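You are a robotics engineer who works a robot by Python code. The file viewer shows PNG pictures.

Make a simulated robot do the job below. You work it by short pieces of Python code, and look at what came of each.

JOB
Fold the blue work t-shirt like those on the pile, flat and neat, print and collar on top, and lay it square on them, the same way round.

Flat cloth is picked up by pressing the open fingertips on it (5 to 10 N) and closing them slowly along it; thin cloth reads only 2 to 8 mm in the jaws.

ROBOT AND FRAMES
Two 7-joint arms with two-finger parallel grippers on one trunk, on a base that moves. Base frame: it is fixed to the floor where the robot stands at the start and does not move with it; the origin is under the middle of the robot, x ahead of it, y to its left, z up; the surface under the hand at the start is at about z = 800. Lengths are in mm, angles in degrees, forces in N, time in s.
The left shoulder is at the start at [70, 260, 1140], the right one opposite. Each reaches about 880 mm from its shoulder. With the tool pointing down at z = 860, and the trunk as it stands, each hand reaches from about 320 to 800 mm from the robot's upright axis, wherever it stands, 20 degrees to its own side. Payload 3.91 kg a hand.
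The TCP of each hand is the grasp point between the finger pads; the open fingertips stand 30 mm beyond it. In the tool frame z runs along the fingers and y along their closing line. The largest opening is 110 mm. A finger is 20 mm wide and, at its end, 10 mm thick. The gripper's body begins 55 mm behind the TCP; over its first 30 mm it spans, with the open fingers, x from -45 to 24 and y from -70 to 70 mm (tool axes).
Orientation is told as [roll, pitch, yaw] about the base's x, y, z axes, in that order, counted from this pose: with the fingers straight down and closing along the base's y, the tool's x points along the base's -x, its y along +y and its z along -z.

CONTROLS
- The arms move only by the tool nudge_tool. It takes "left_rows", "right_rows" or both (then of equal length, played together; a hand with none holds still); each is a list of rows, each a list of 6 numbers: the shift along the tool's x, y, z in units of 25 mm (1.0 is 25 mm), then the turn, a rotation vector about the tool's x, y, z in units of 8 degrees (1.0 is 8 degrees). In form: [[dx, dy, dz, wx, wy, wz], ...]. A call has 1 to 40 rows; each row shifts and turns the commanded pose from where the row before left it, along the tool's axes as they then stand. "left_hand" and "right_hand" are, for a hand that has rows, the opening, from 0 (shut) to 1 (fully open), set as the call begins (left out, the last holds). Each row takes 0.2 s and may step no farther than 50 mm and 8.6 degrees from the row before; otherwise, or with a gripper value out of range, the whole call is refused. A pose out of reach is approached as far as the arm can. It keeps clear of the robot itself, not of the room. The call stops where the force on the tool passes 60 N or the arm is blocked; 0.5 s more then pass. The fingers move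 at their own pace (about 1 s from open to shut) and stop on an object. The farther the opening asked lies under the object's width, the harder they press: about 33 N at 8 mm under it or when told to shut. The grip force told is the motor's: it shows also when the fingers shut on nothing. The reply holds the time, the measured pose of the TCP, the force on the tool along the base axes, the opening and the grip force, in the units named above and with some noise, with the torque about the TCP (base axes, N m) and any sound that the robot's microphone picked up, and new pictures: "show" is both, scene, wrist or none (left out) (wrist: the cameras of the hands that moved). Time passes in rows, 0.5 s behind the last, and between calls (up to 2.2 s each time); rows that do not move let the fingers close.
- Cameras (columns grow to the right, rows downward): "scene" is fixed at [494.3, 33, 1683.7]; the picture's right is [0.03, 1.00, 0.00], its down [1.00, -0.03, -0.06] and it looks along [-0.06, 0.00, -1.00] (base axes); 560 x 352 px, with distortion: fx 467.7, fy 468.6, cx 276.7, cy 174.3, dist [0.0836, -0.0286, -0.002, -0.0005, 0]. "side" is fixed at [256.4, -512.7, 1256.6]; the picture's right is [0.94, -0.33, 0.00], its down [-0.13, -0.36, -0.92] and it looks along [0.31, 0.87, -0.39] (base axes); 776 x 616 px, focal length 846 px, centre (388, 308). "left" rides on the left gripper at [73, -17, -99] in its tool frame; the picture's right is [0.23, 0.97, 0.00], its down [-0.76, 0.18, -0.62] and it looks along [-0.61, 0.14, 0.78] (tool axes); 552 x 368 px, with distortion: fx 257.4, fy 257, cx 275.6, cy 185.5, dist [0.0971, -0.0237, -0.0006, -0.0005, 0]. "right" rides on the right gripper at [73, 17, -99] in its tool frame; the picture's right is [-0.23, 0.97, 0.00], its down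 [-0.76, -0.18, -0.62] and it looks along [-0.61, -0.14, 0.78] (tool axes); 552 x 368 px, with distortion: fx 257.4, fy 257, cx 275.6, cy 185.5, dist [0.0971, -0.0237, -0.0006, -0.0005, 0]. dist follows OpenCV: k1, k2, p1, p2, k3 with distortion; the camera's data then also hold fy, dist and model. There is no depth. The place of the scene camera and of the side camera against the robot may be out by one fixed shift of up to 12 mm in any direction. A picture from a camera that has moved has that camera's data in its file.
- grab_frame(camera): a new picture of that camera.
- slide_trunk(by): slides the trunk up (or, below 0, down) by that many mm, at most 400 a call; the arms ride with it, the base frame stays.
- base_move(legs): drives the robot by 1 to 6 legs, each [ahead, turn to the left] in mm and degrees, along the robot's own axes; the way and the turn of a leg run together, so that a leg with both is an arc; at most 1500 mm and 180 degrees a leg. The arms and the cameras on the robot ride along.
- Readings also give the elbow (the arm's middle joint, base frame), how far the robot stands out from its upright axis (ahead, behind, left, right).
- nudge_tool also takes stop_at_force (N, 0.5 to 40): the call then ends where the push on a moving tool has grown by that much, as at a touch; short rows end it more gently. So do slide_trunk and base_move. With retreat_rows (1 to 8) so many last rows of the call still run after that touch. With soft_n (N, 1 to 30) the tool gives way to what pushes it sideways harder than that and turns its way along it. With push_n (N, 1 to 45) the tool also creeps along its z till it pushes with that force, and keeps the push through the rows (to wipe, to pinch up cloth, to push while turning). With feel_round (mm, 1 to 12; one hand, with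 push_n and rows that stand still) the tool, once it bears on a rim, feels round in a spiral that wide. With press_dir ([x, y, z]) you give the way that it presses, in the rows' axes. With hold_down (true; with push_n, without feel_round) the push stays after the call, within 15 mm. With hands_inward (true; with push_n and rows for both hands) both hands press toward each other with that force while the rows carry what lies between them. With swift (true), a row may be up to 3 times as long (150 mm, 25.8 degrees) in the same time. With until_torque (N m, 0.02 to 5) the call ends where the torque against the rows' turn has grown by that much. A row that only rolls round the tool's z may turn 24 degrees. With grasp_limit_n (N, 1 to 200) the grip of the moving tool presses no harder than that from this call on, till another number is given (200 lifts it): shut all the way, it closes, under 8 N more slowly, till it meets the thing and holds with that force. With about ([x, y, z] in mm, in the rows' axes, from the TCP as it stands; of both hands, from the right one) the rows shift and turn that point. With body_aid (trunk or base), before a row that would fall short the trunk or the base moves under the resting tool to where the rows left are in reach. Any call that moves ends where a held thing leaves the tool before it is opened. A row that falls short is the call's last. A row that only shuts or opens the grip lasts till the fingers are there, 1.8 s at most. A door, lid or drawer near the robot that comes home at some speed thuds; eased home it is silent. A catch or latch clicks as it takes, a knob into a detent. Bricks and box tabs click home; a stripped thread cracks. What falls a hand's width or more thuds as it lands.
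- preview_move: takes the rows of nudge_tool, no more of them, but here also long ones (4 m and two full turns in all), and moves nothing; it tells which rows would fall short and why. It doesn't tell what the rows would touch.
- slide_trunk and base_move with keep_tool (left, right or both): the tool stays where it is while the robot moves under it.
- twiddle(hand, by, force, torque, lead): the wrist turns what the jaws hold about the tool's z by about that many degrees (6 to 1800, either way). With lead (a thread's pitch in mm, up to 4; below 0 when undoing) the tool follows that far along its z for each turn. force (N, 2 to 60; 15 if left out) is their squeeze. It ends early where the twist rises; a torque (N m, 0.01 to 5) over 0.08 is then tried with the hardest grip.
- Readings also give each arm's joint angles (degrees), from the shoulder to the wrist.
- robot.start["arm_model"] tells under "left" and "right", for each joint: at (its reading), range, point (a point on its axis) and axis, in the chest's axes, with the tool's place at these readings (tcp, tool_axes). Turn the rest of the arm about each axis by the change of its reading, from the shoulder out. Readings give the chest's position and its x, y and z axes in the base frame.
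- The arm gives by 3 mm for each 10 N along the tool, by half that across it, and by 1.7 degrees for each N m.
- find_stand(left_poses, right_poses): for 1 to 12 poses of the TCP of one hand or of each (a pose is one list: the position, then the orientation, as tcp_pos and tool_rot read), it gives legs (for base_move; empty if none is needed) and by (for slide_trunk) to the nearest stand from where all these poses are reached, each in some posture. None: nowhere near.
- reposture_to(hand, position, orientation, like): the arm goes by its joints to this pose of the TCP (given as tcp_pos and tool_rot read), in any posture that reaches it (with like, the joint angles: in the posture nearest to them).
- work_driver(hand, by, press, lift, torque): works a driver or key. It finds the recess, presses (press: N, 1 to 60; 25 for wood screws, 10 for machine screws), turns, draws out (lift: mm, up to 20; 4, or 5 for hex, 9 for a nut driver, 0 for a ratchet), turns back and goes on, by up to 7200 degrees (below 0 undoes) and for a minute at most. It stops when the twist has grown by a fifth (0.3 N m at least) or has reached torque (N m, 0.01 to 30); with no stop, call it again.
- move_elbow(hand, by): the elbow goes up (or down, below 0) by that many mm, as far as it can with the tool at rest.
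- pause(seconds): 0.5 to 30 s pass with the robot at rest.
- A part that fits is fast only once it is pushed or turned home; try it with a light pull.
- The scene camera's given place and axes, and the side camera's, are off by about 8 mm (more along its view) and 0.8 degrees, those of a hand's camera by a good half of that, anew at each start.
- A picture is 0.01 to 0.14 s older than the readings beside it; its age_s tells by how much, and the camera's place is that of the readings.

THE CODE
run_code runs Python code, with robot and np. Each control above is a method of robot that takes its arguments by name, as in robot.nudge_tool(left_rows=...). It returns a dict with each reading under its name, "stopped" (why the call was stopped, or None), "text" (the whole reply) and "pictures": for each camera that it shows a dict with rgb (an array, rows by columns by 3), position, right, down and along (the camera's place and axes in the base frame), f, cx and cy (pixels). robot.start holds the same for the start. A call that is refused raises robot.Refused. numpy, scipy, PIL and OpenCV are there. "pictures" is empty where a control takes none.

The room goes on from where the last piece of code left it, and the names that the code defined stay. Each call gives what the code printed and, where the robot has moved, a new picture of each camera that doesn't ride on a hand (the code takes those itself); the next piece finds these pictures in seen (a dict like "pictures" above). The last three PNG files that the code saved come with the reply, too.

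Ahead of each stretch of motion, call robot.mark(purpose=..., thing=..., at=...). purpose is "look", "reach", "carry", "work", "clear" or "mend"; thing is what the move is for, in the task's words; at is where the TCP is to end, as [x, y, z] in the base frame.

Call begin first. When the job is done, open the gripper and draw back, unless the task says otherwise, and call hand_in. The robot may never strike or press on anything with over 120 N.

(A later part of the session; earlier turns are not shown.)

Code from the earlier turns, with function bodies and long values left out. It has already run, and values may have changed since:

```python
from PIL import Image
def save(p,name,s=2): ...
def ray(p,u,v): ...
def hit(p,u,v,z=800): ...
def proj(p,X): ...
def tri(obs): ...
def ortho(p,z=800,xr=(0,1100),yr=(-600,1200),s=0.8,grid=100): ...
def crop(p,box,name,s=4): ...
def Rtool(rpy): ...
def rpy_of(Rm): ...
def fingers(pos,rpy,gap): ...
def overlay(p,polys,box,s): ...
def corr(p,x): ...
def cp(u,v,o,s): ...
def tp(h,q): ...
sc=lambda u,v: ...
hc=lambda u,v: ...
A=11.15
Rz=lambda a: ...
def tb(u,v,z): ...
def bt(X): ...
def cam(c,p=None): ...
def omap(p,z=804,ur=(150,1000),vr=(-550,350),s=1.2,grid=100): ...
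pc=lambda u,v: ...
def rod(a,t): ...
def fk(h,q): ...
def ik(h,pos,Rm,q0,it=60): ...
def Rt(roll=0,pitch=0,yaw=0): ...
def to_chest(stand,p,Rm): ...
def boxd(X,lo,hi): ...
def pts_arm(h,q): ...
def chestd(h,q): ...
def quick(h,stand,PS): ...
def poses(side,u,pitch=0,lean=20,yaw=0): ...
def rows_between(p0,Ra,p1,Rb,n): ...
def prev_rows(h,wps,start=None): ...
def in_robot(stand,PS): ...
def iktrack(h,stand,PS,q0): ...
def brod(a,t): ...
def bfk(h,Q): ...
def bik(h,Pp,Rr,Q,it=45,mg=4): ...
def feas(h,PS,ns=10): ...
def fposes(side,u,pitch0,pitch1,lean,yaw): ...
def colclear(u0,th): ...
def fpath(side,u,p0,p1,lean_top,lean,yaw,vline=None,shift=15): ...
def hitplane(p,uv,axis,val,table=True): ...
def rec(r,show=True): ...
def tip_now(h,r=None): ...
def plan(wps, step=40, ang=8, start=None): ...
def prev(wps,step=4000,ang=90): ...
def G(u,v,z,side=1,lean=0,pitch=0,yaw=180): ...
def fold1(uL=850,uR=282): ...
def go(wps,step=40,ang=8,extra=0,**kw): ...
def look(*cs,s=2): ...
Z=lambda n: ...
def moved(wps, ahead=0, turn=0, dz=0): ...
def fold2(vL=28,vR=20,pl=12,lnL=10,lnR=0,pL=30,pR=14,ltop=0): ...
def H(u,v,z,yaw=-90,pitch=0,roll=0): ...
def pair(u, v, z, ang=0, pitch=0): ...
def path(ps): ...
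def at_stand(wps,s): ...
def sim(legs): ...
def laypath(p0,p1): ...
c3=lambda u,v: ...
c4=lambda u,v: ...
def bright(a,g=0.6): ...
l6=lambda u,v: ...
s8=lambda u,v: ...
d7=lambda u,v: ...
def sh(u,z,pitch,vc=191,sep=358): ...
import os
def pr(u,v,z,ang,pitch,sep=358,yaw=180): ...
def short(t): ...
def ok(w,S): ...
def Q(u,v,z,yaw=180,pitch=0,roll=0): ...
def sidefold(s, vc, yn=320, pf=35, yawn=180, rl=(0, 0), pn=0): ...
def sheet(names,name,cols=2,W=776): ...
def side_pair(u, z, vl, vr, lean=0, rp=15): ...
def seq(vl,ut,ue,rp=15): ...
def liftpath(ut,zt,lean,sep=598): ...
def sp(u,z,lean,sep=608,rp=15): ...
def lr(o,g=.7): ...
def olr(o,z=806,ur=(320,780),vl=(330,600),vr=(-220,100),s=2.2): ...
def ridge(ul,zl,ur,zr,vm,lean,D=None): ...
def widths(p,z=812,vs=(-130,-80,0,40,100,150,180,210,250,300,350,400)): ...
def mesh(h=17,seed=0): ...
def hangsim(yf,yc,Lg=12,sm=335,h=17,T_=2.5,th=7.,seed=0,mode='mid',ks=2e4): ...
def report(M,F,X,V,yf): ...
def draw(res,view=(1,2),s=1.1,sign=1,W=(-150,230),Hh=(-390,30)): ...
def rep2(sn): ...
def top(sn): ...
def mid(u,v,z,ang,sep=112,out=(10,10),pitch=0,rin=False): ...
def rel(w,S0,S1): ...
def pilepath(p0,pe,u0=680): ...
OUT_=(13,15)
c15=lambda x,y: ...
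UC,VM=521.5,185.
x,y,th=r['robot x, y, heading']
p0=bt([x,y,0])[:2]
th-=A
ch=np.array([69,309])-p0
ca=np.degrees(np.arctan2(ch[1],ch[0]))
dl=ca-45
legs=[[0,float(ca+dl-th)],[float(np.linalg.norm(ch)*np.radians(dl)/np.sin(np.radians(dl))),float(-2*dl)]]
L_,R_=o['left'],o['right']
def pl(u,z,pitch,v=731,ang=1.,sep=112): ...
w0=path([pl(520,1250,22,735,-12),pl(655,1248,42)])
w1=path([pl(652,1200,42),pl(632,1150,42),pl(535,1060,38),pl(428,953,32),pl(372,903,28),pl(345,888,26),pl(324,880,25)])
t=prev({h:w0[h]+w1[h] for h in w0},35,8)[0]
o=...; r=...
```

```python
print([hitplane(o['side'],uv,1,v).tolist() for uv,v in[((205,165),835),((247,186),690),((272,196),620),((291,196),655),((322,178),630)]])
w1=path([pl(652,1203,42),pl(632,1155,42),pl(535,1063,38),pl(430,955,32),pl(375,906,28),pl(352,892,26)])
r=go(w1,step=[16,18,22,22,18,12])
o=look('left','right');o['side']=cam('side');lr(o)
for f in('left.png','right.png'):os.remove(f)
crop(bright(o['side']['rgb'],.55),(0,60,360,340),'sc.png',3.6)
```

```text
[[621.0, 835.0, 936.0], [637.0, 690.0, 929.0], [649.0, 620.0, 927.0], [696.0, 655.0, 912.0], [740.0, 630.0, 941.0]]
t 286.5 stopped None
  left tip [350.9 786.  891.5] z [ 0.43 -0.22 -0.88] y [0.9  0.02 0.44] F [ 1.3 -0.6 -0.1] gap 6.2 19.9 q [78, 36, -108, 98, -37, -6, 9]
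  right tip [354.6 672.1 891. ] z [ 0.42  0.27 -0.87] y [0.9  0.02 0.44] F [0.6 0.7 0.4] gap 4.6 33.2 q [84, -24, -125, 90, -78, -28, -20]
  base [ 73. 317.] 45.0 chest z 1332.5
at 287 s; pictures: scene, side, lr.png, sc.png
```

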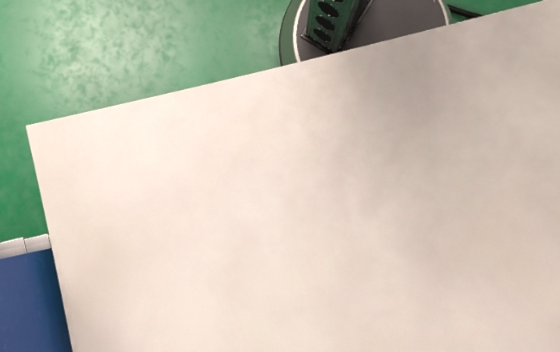

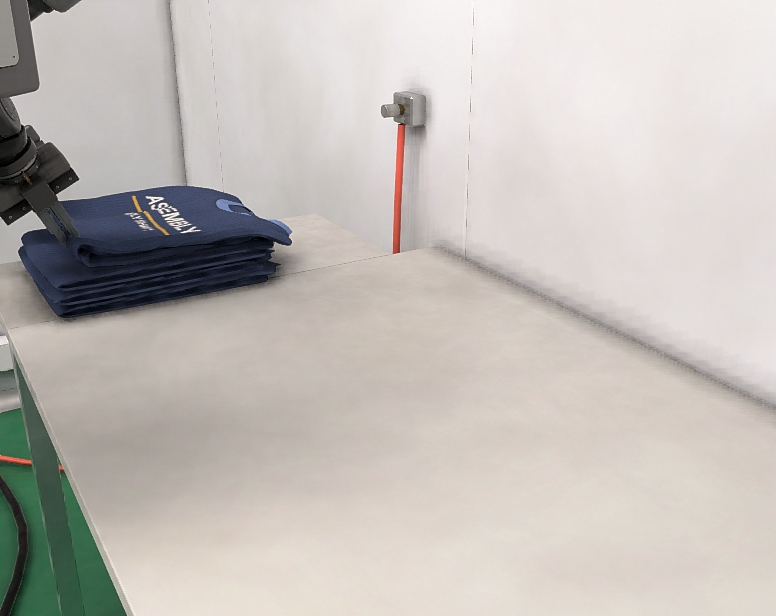

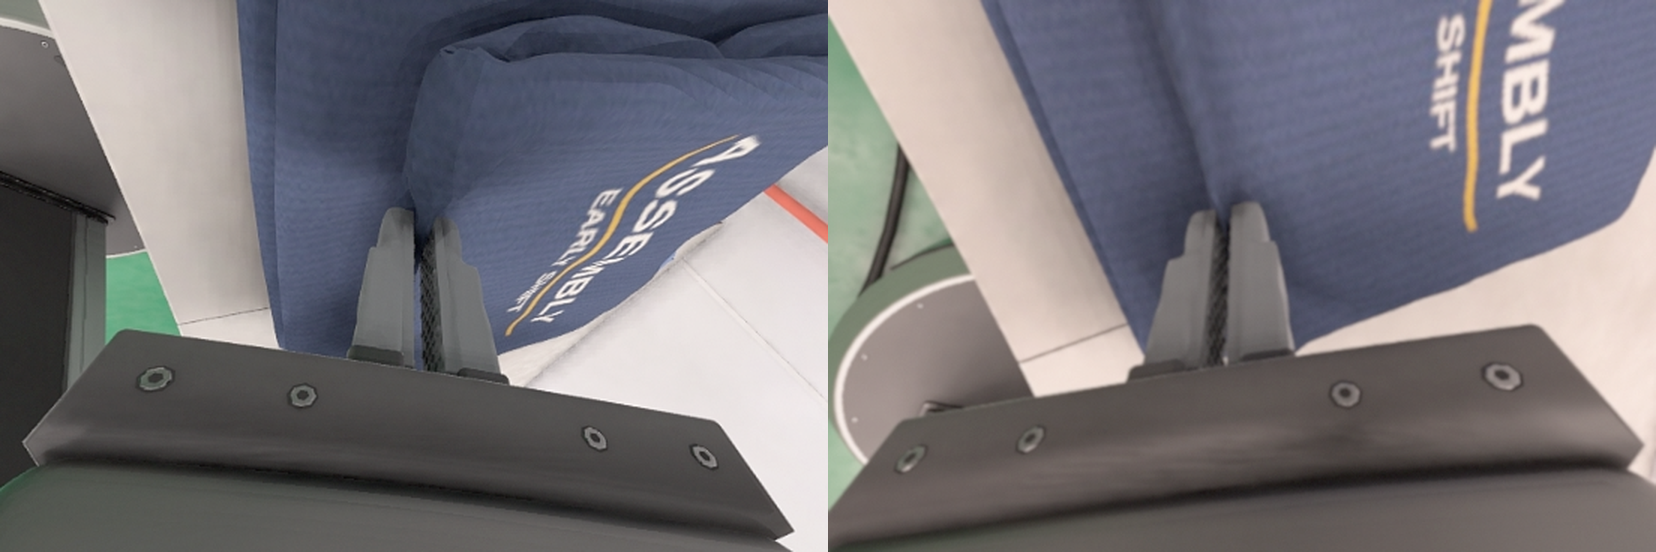

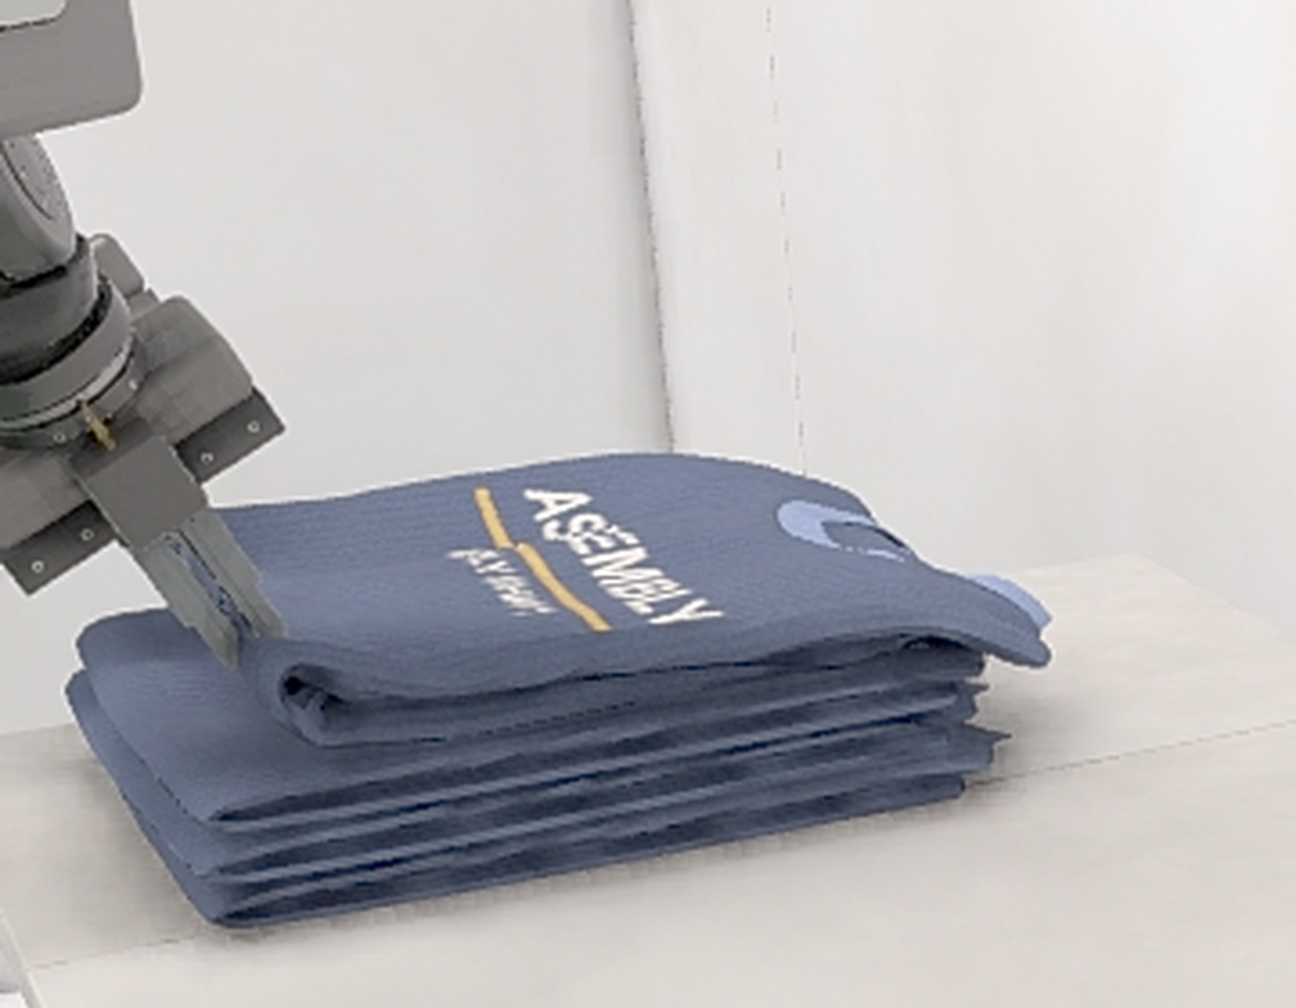

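```python
L_,R_,D_=o['left'],o['right'],o['side'];s36=lambda x,y:cp(x,y,(0,60),3.6)
X,e=tri([(L_,*c15(508,334)),(R_,*c15(1471-828,231)),(D_,*s36(603,629))]);print('bar right',bt(X).round(),e)
X,e=tri([(L_,*c15(738,135)),(D_,*s36(482,490))]);print('bar left',bt(X).round(),e)
X,e=tri([(R_,*c15(1620-828,218)),(D_,*s36(1048,655))]);print('right shoulder',bt(X).round(),e)
print('left corner',[hitplane(L_,c15(445,48),2,z).tolist() for z in(880,890,900)])
print('left edge top',[hitplane(L_,c15(*uv),2,882).tolist() for uv in[(520,62),(700,58),(820,58)]],'lower',[hitplane(L_,c15(*uv),2,867).tolist() for uv in[(560,18),(700,35),(820,20)]])
print('right edge',[hitplane(R_,c15(x-828,y),2,878).tolist() for x,y in[(1300,343),(1400,310),(1500,272),(1600,230)]])
print('pile near edge',[hitplane(L_,c15(*uv),2,852).tolist() for uv in[(277,20),(276,200),(281,340)]],[hitplane(R_,c15(x-828,y),2,852).tolist() for x,y in[(1000,5),(1100,235)]])
print('right fold corner',[hitplane(D_,s36(275,680),1,v).tolist() for v in(600,610,620)])
a=Image.fromarray(bright(omap(L_,878,(270,720),(560,920),1.9,50),.6));b=Image.fromarray(bright(omap(R_,878,(270,720),(560,920),1.9,50),.6))
im=Image.new('RGB',(a.width*2+10,a.height));im.paste(a,(0,0));im.paste(b,(a.width+10,0));im.save('olr.png')
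```

```text
bar right [486. 632. 886.] [array([1. , 1.9]), array([ 1.5, -1.6]), array([-0.5,  2.2])]
bar left [493. 828. 900.] [array([4.1, 1.5]), array([-0.4,  1.4])]
right shoulder [658. 582. 861.] [array([ 3.6, -0.3]), array([-0.6,  1.7])]
left corner [[349.0, 847.0, 880.0], [342.0, 852.0, 890.0], [336.0, 856.0, 900.0]]
left edge top [[374.0, 846.0, 882.0], [455.0, 850.0, 882.0], [534.0, 853.0, 882.0]] lower [[396.0, 853.0, 867.0], [470.0, 852.0, 867.0], [541.0, 862.0, 867.0]]
right edge [[383.0, 602.0, 878.0], [445.0, 596.0, 878.0], [517.0, 594.0, 878.0], [600.0, 594.0, 878.0]]
pile near edge [[311.0, 838.0, 852.0], [308.0, 772.0, 852.0], [308.0, 652.0, 852.0]] [[308.0, 757.0, 852.0], [311.0, 676.0, 852.0]]
right fold corner [[353.0, 600.0, 900.0], [355.0, 610.0, 897.0], [356.0, 620.0, 894.0]]
at 287 s; pictures: olr.png
```

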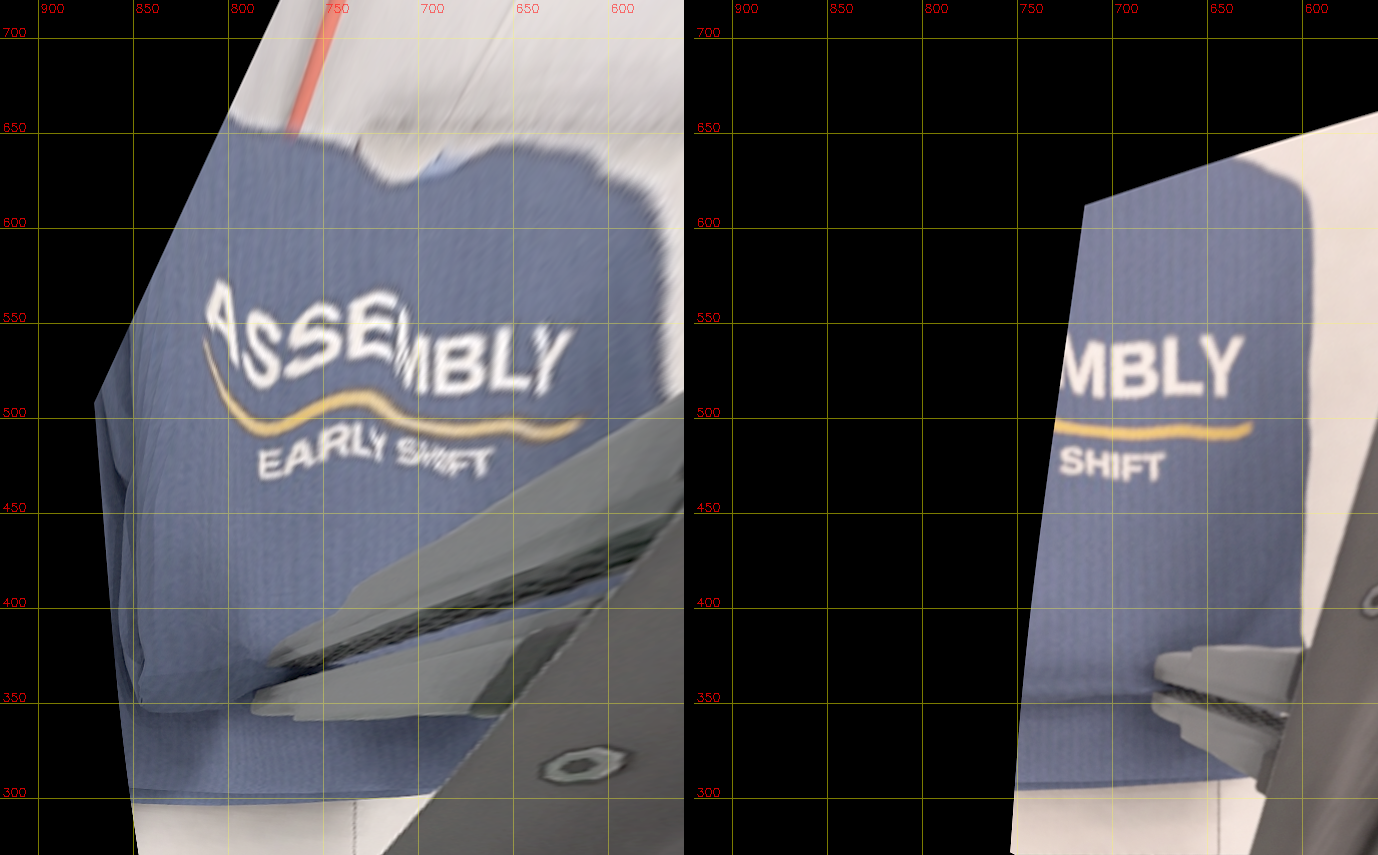

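```python
r=go(path([pl(335,886,26,733),pl(319,883,25,734)]),step=[9,8])
o=look('left','right');o['side']=cam('side');lr(o)
for f in('left.png','right.png'):os.remove(f)
crop(bright(o['side']['rgb'],.55),(0,60,360,340),'sc.png',3.6)
```

```text
NOT RUN: right hand would fall short: row 5 (row 5: joint 2, 5 at its end (1 is at the shoulder); short by 9.0 mm and 0.0 degrees; another posture of the arm reaches the last pose; with body_aid the robot looks for a place from which the rows are in reach)
at 287 s; pictures: scene, side, lr.png, sc.png
```

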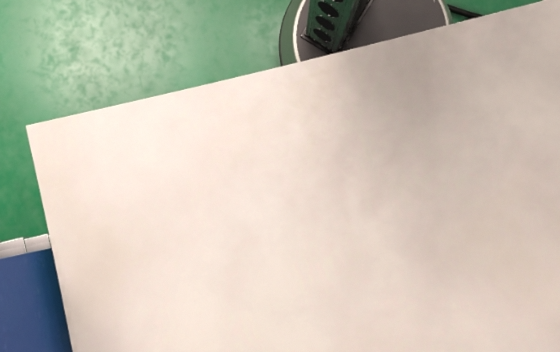

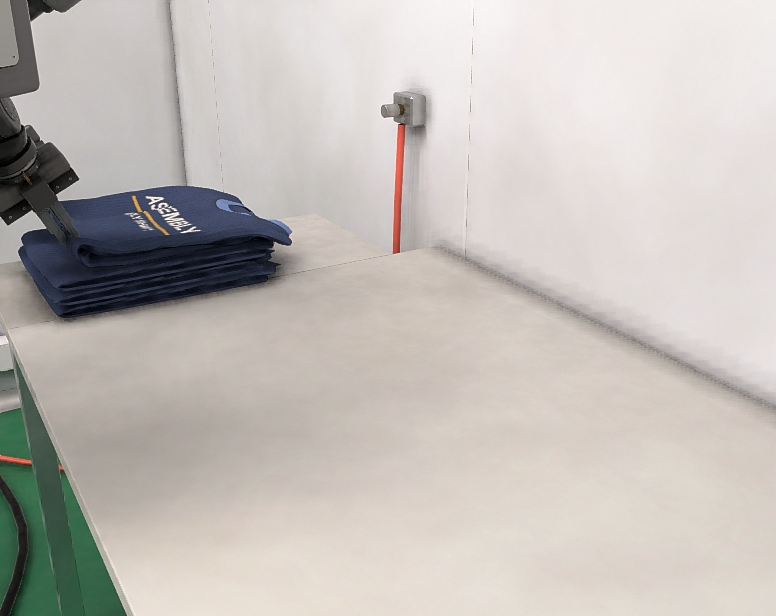

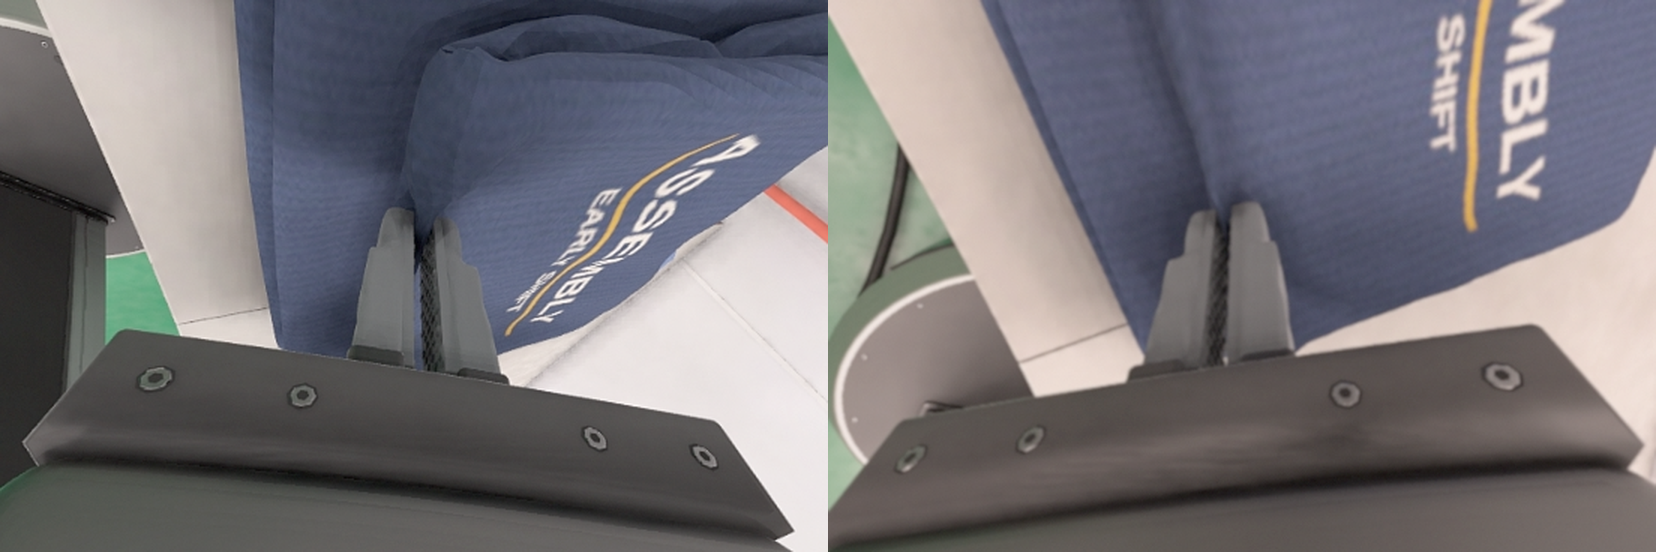

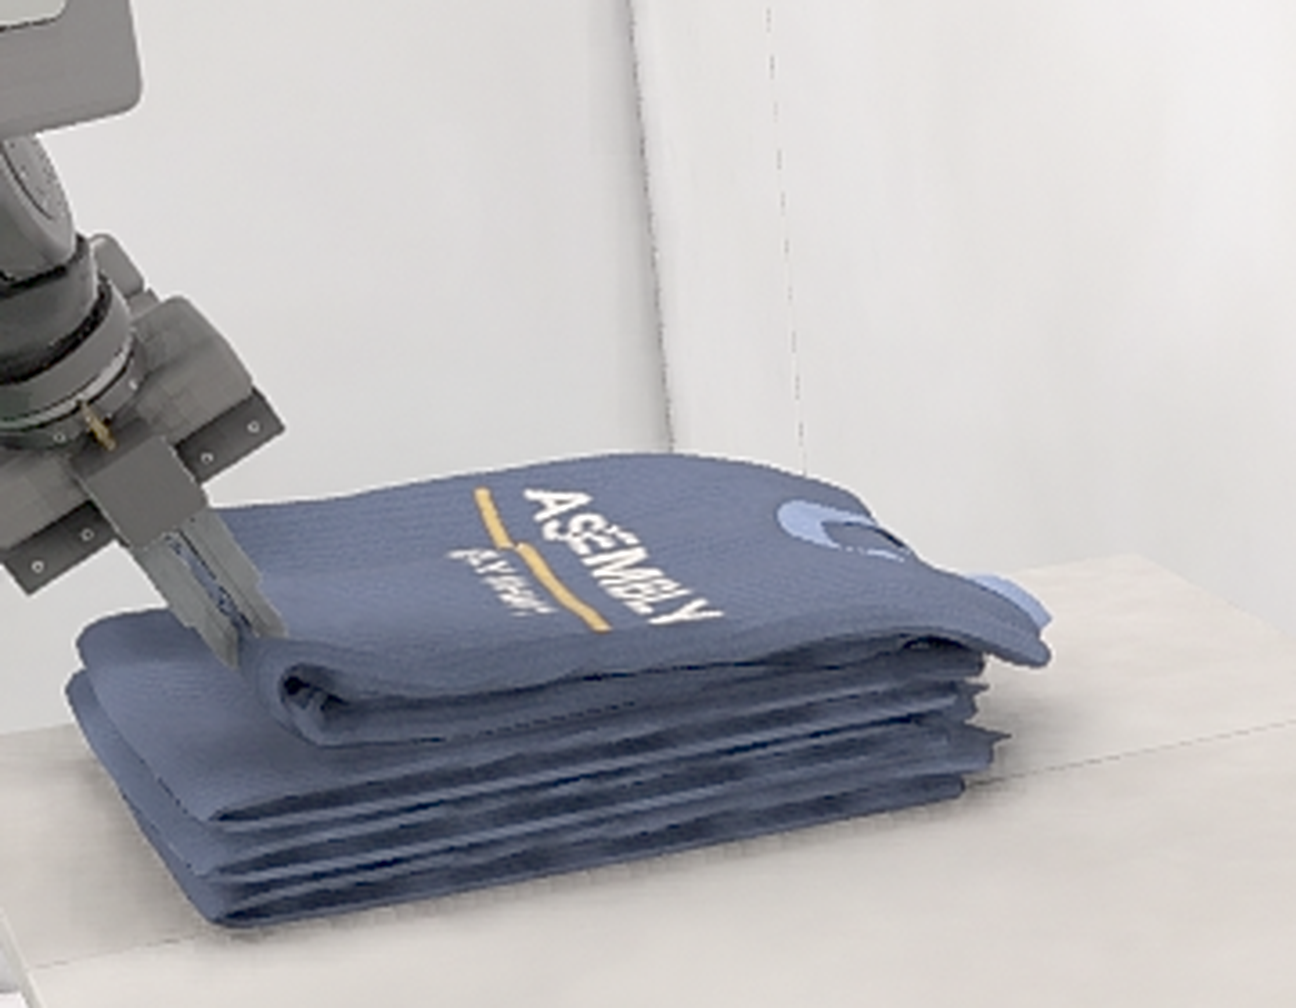

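```python
done=False
for pe,ou in((22,(13,18)),(19,(13,18)),(16,(13,20))):
    f=lambda u,z,p,v:mid(u,v,z,1.,112,ou,p,True)
    w=path([f(335,886,(26+pe)/2,733),f(319,882,pe,734)]);wr=path([f(317,883,pe,734),f(318,935,pe-10,730)])
    t=prev({h:w[h]+wr[h] for h in w},9,8)[0];print(pe,ou,short(t))
    if t.startswith('every'):done=True;break
if done:
    r=go(w,step=[9,8])
    o=look('left','right');o['side']=cam('side');lr(o)
    for f_ in('left.png','right.png'):os.remove(f_)
    crop(bright(o['side']['rgb'],.55),(0,60,360,340),'sc.png',3.6)
```

```text
22 (13, 18) every row is in reach
t 289.0 stopped None
  left tip [317.9 790.5 884.1] z [ 0.37 -0.21 -0.91] y [0.93 0.01 0.37] F [ 0.9 -1.2  0.7] gap 6.1 20.4 q [78, 38, -110, 100, -40, -6, 10]
  right tip [320.4 679.8 882.5] z [ 0.35  0.31 -0.88] y [0.93 0.02 0.37] F [ 0.2 -0.2  0.3] gap 4.6 32.8 q [82, -24, -122, 90, -76, -32, -20]
  base [ 73. 317.] 45.0 chest z 1329.4
at 289 s; pictures: scene, side, lr.png, sc.png
```

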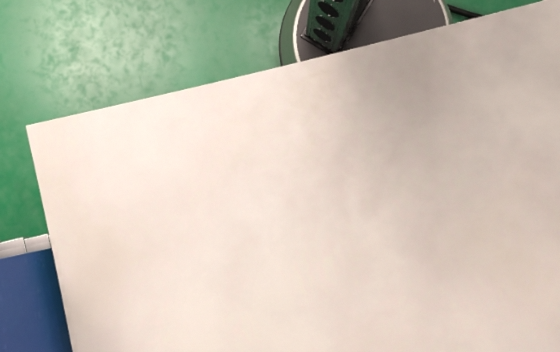

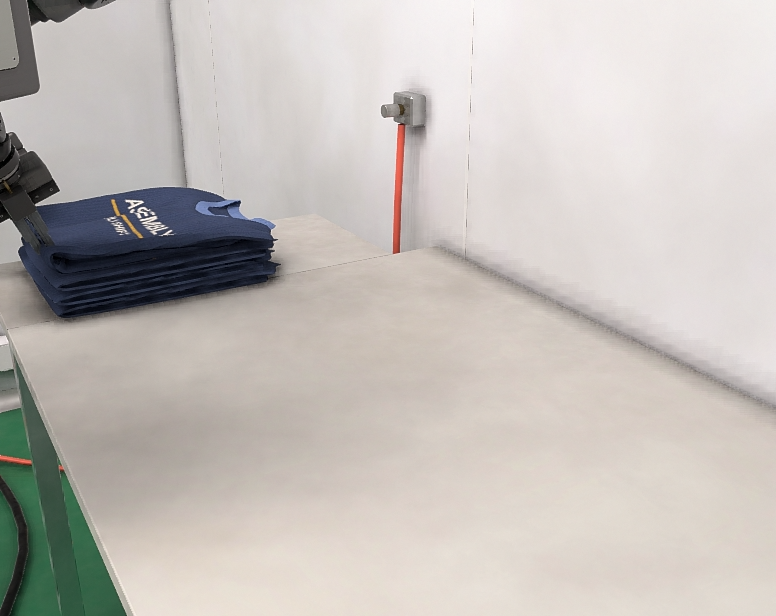

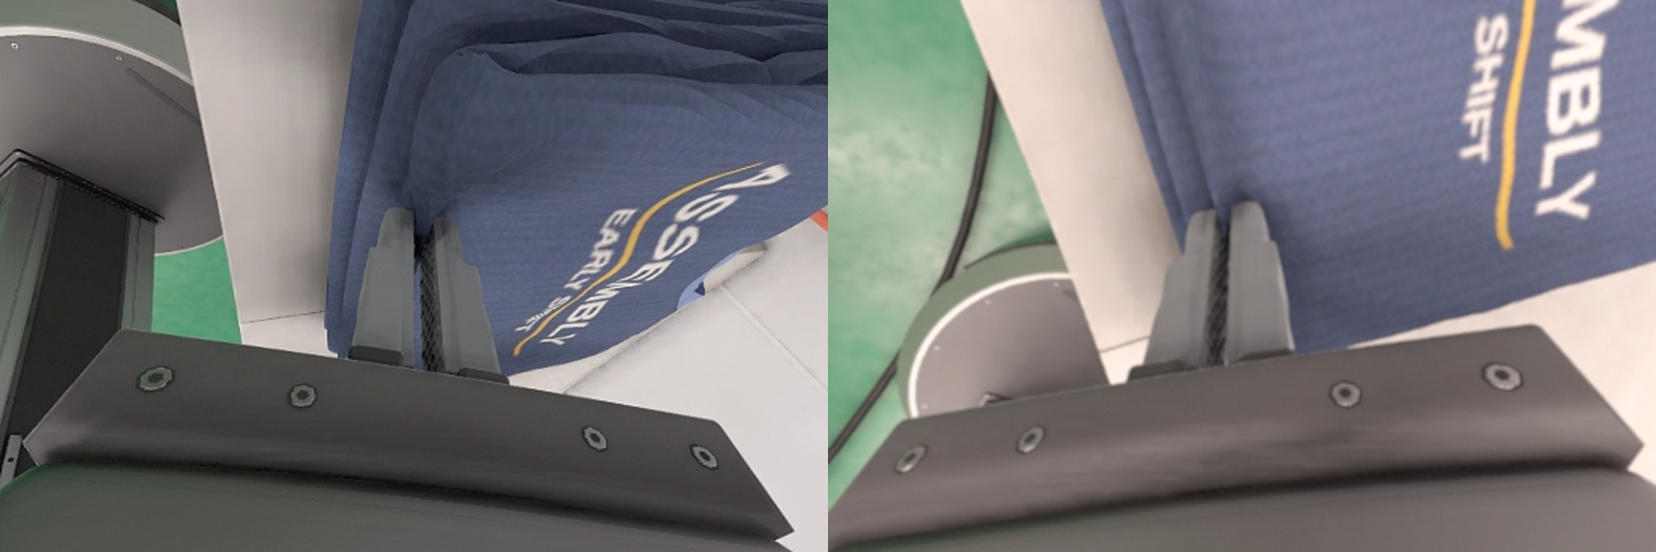

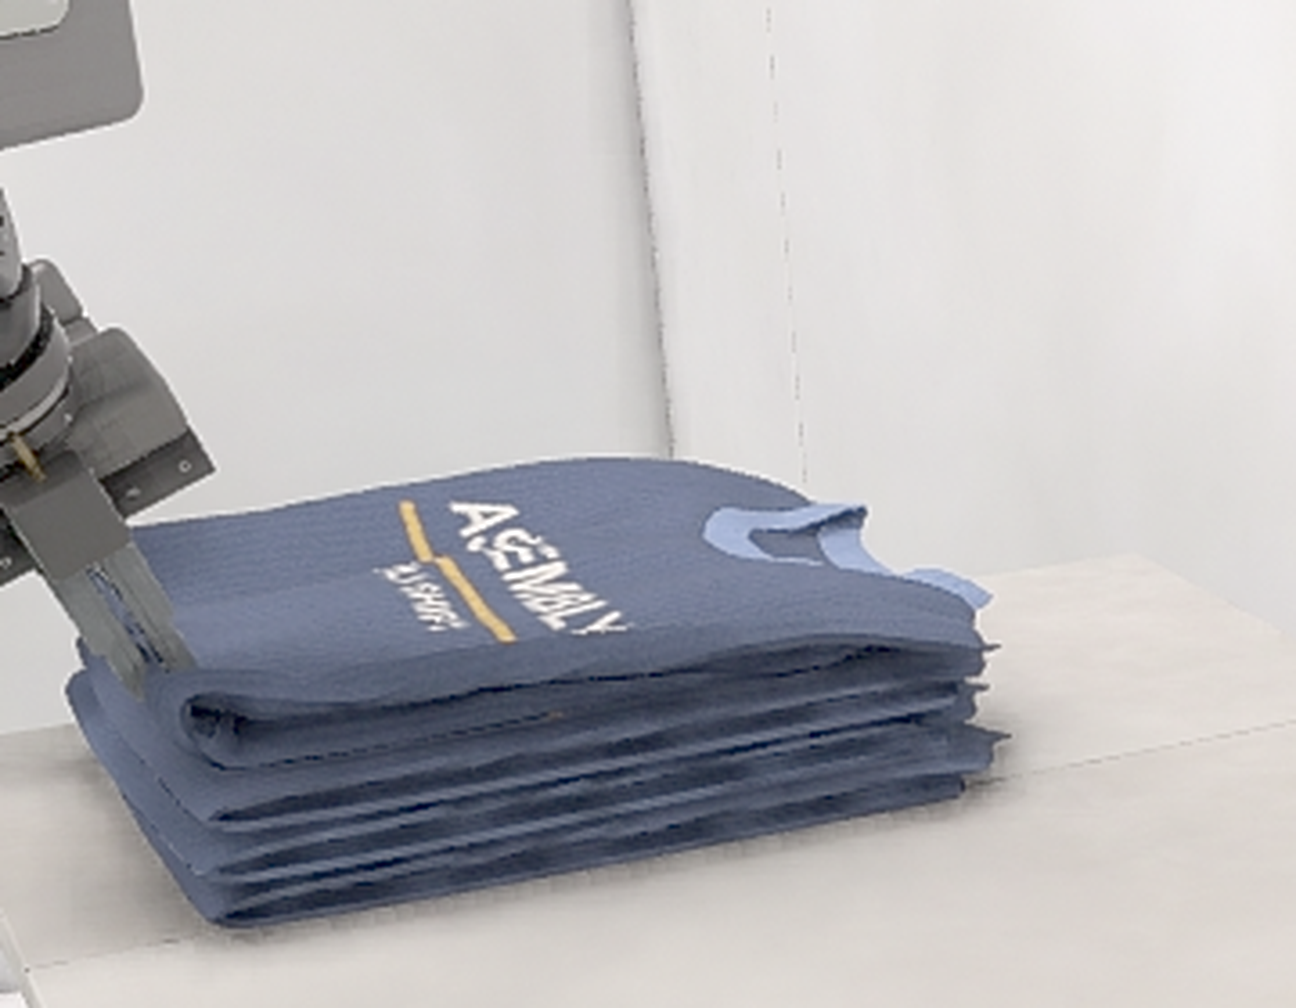

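```python
ou=(13,18);f=lambda u,z,p,v,sep=112:mid(u,v,z,1.,sep,ou,p,True)
w=path([f(317,883,22,735),f(315,884,21,735),f(315,885,21,735),f(314,940,10,732,120),dict(left=H(370,860,1110,-90),right=H(385,610,1090,-90))])
print(short(prev(w,[10,10,10,20,35],8)[0]))
robot.mark(purpose='clear',thing='blue work t-shirt (let go and draw back)',at=[float(x) for x in tb(370,860,1140)])
r=go(w,step=[10,10,10,20,35],left_hand=0.28,right_hand=0.28)
if r:
    o=look('left','right');o['side']=cam('side');lr(o)
    for f_ in('left.png','right.png'):os.remove(f_)
    crop(bright(o['side']['rgb'],.55),(0,130,330,340),'sc.png',4)
    save(bright(o['left']['rgb'],.7),'lbig.png',2.4)
```

```text
every row is in reach
t 292.9 stopped None
  left tip [ 367.2  861.1 1109.8] z [ 0.   -0.01 -1.  ] y [1. 0. 0.] F [ 0.1  0.3 -0.2] gap 30.7 0.0 q [112, 16, -119, 82, -70, 25, 20]
  right tip [ 384.2  608.9 1088.5] z [ 0.  0. -1.] y [1. 0. 0.] F [0.1 0.4 0. ] gap 30.4 0.1 q [111, 2, -106, 109, -68, 15, -28]
  base [ 73. 317.] 45.0 chest z 1331.0
at 293 s; pictures: scene, side, lr.png, sc.png, lbig.png
```

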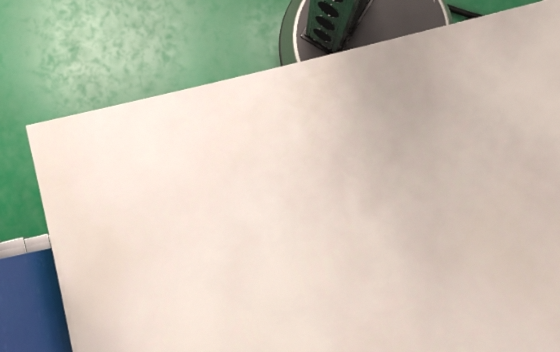

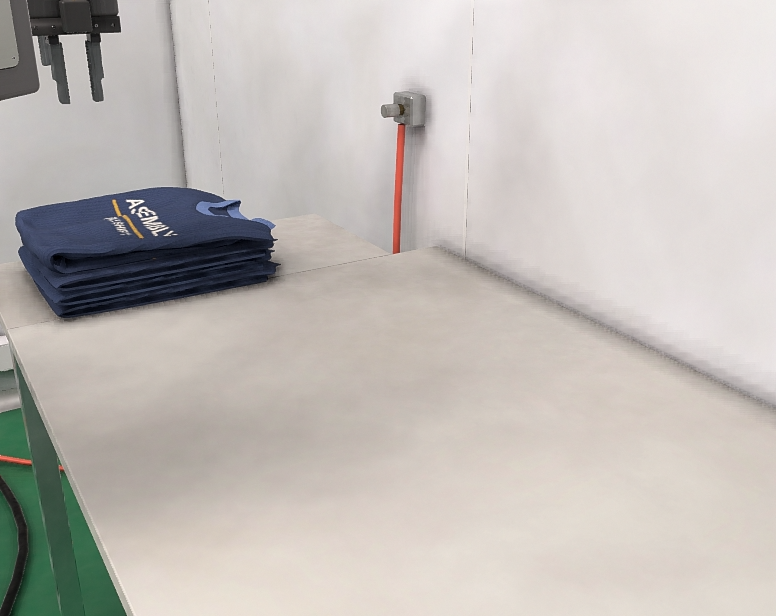

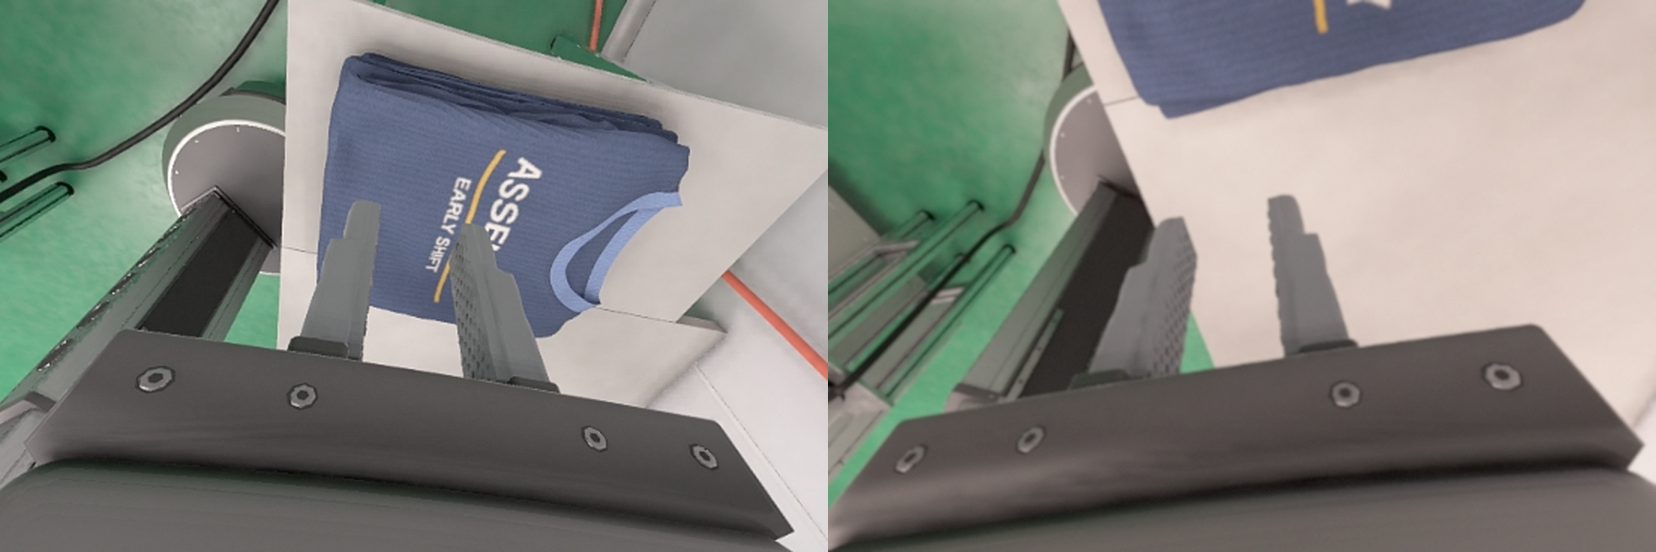

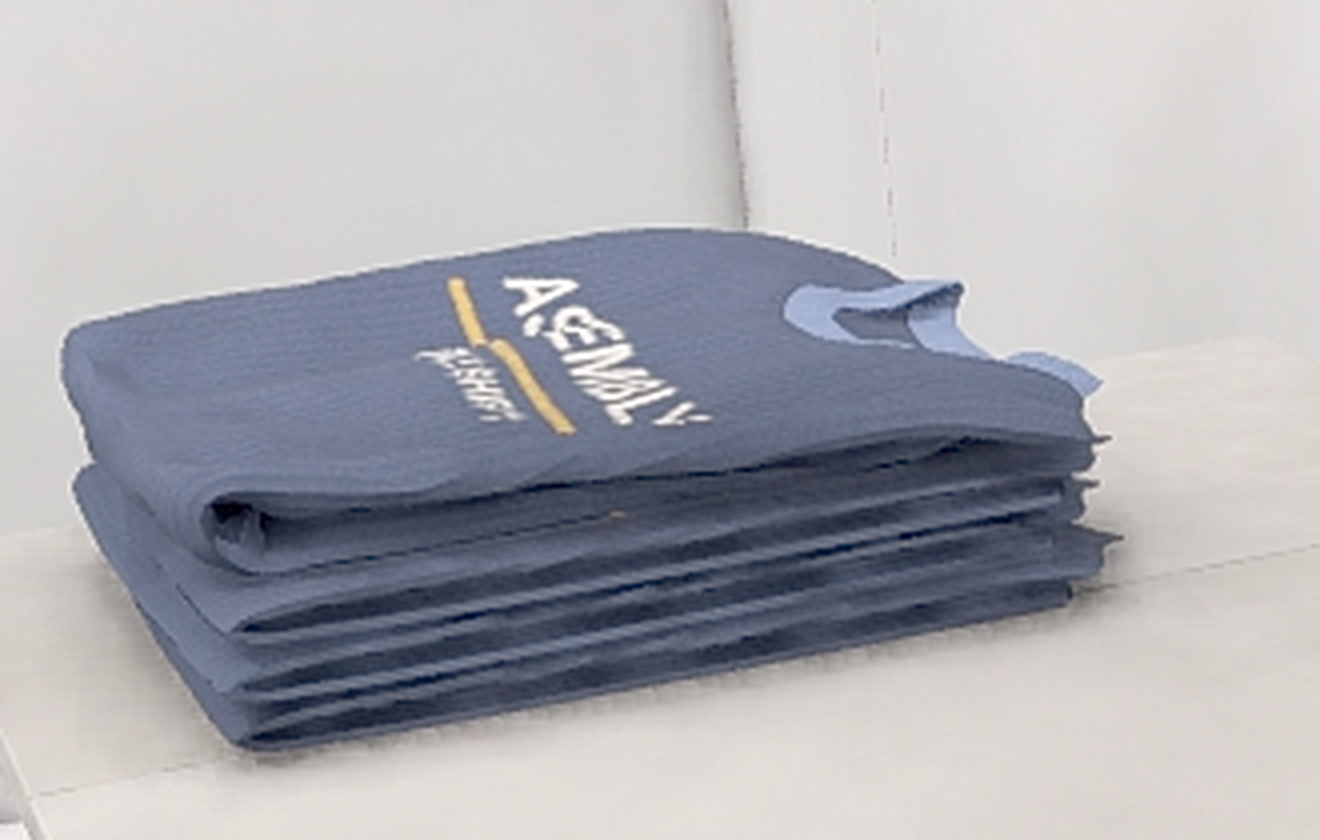

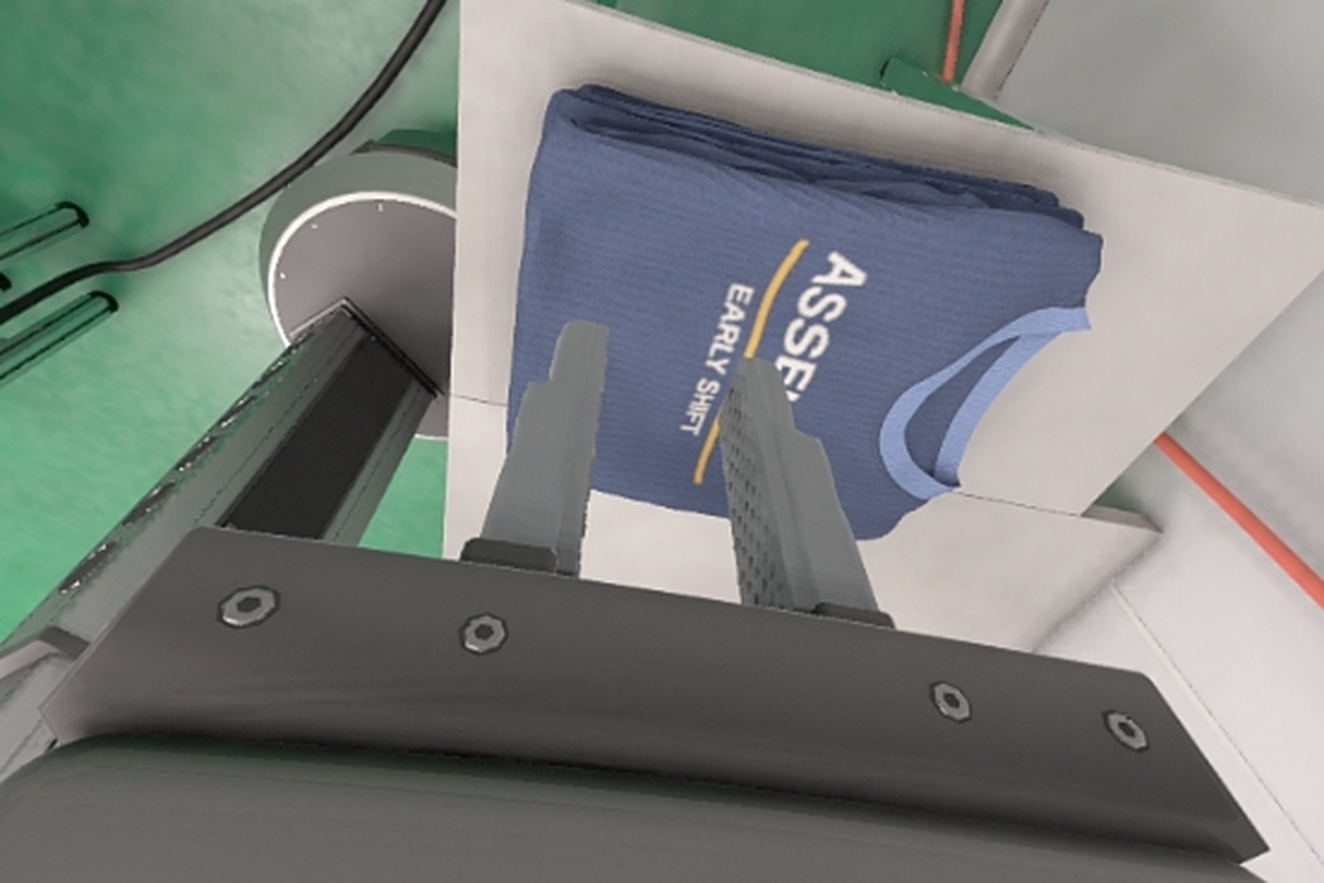

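```python
import inspect
from PIL import Image
pics={}
for c in ['left','right','side','scene']:
    r=robot.grab_frame(camera=c)
    pics[c]=r['pictures'][c]
    print(c, pics[c]['position'], pics[c]['rgb'].shape)
Image.fromarray(pics['left']['rgb']).resize((1104,736),Image.LANCZOS).save('fin_left.png')
Image.fromarray(pics['right']['rgb']).resize((1104,736),Image.LANCZOS).save('fin_right.png')
Image.fromarray(pics['side']['rgb']).save('fin_side.png')
```

```text
left [ 162.8  984.3 1238.5] (368, 552, 3)
right [ 260.2  747.2 1216.9] (368, 552, 3)
side [ 256.4 -512.7 1256.6] (616, 776, 3)
scene [ 494.3   33.  1683.7] (352, 560, 3)
at 293 s; pictures: fin_left.png, fin_right.png, fin_side.png
```

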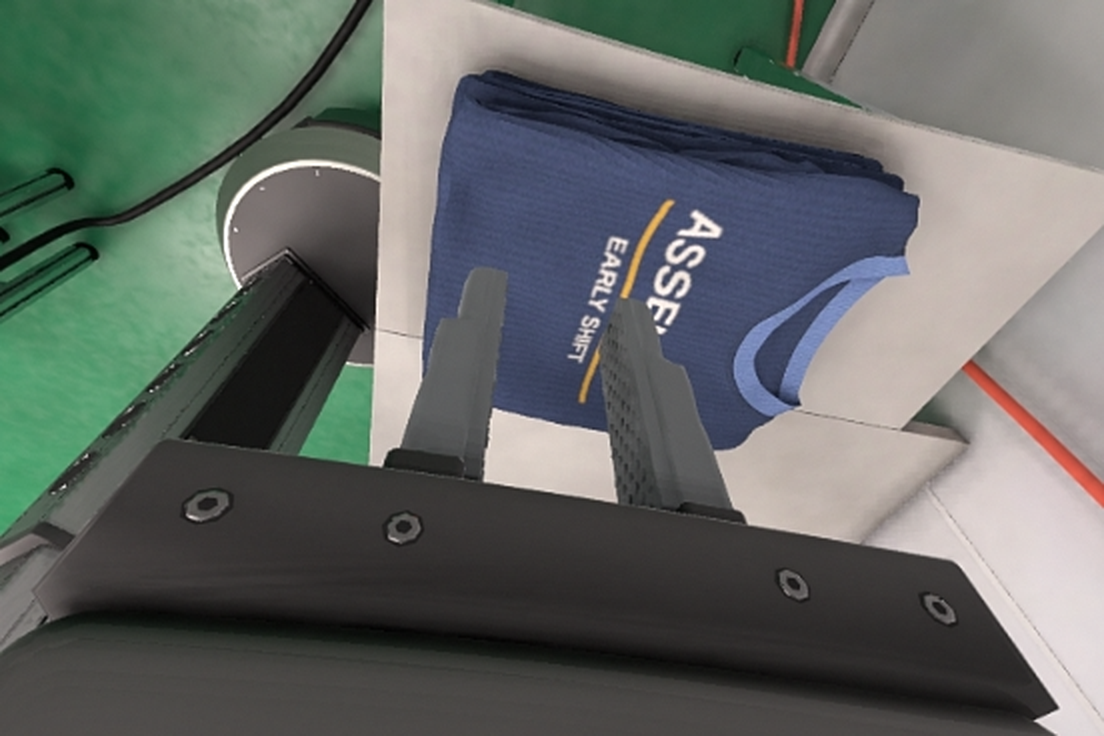

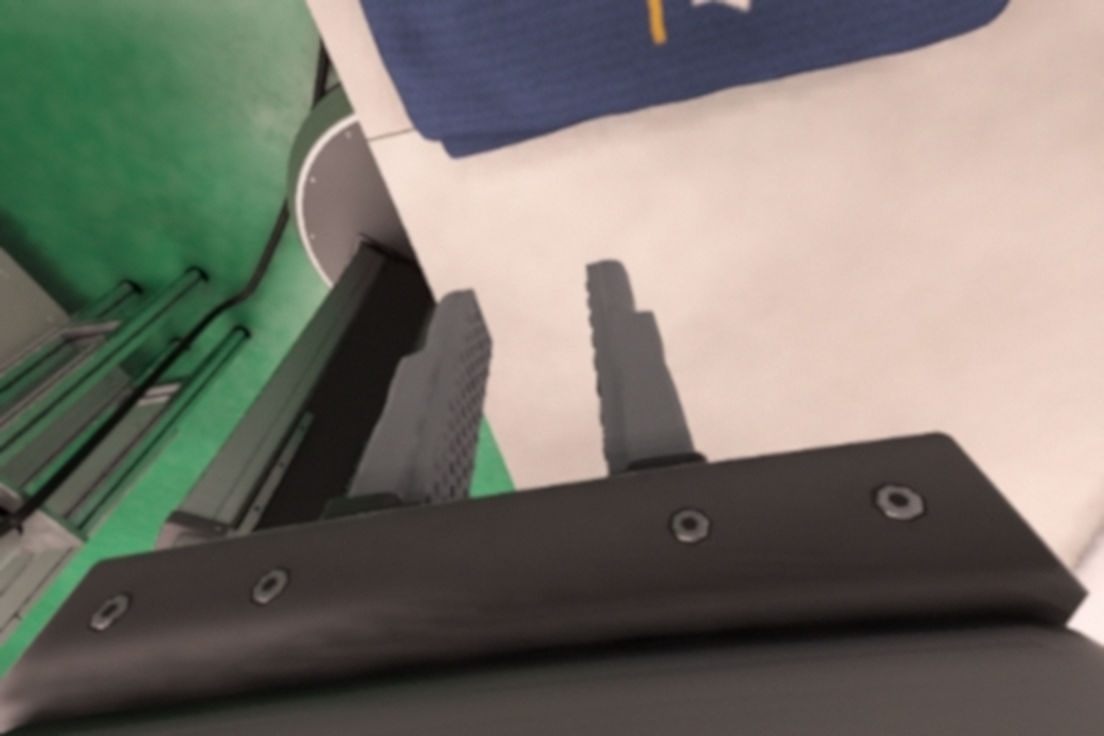

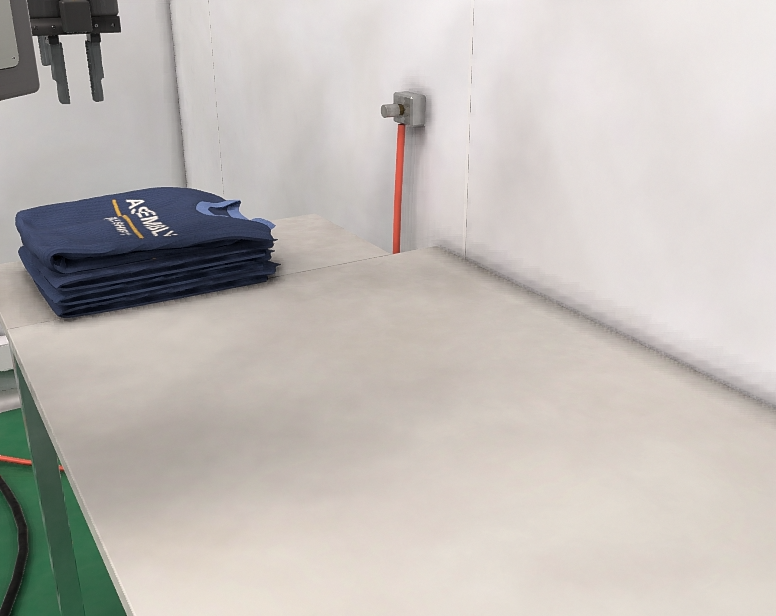

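```python
pl=cam('left'); ps=cam('side'); pr=cam('right')
crop(ps,(0,160,310,340),'side_zoom.png',4)
crop(pl,(190,15,480,240),'left_zoom.png',4)
m=omap(pl,z=885,ur=(250,750),vr=(540,940),s=2,grid=50)
print(type(m))
try:
    m.save('left_ortho.png')
except Exception as e:
    save(m,'left_ortho.png',1)
```

```text
<class 'numpy.ndarray'>
at 293 s; pictures: side_zoom.png, left_zoom.png, left_ortho.png
```

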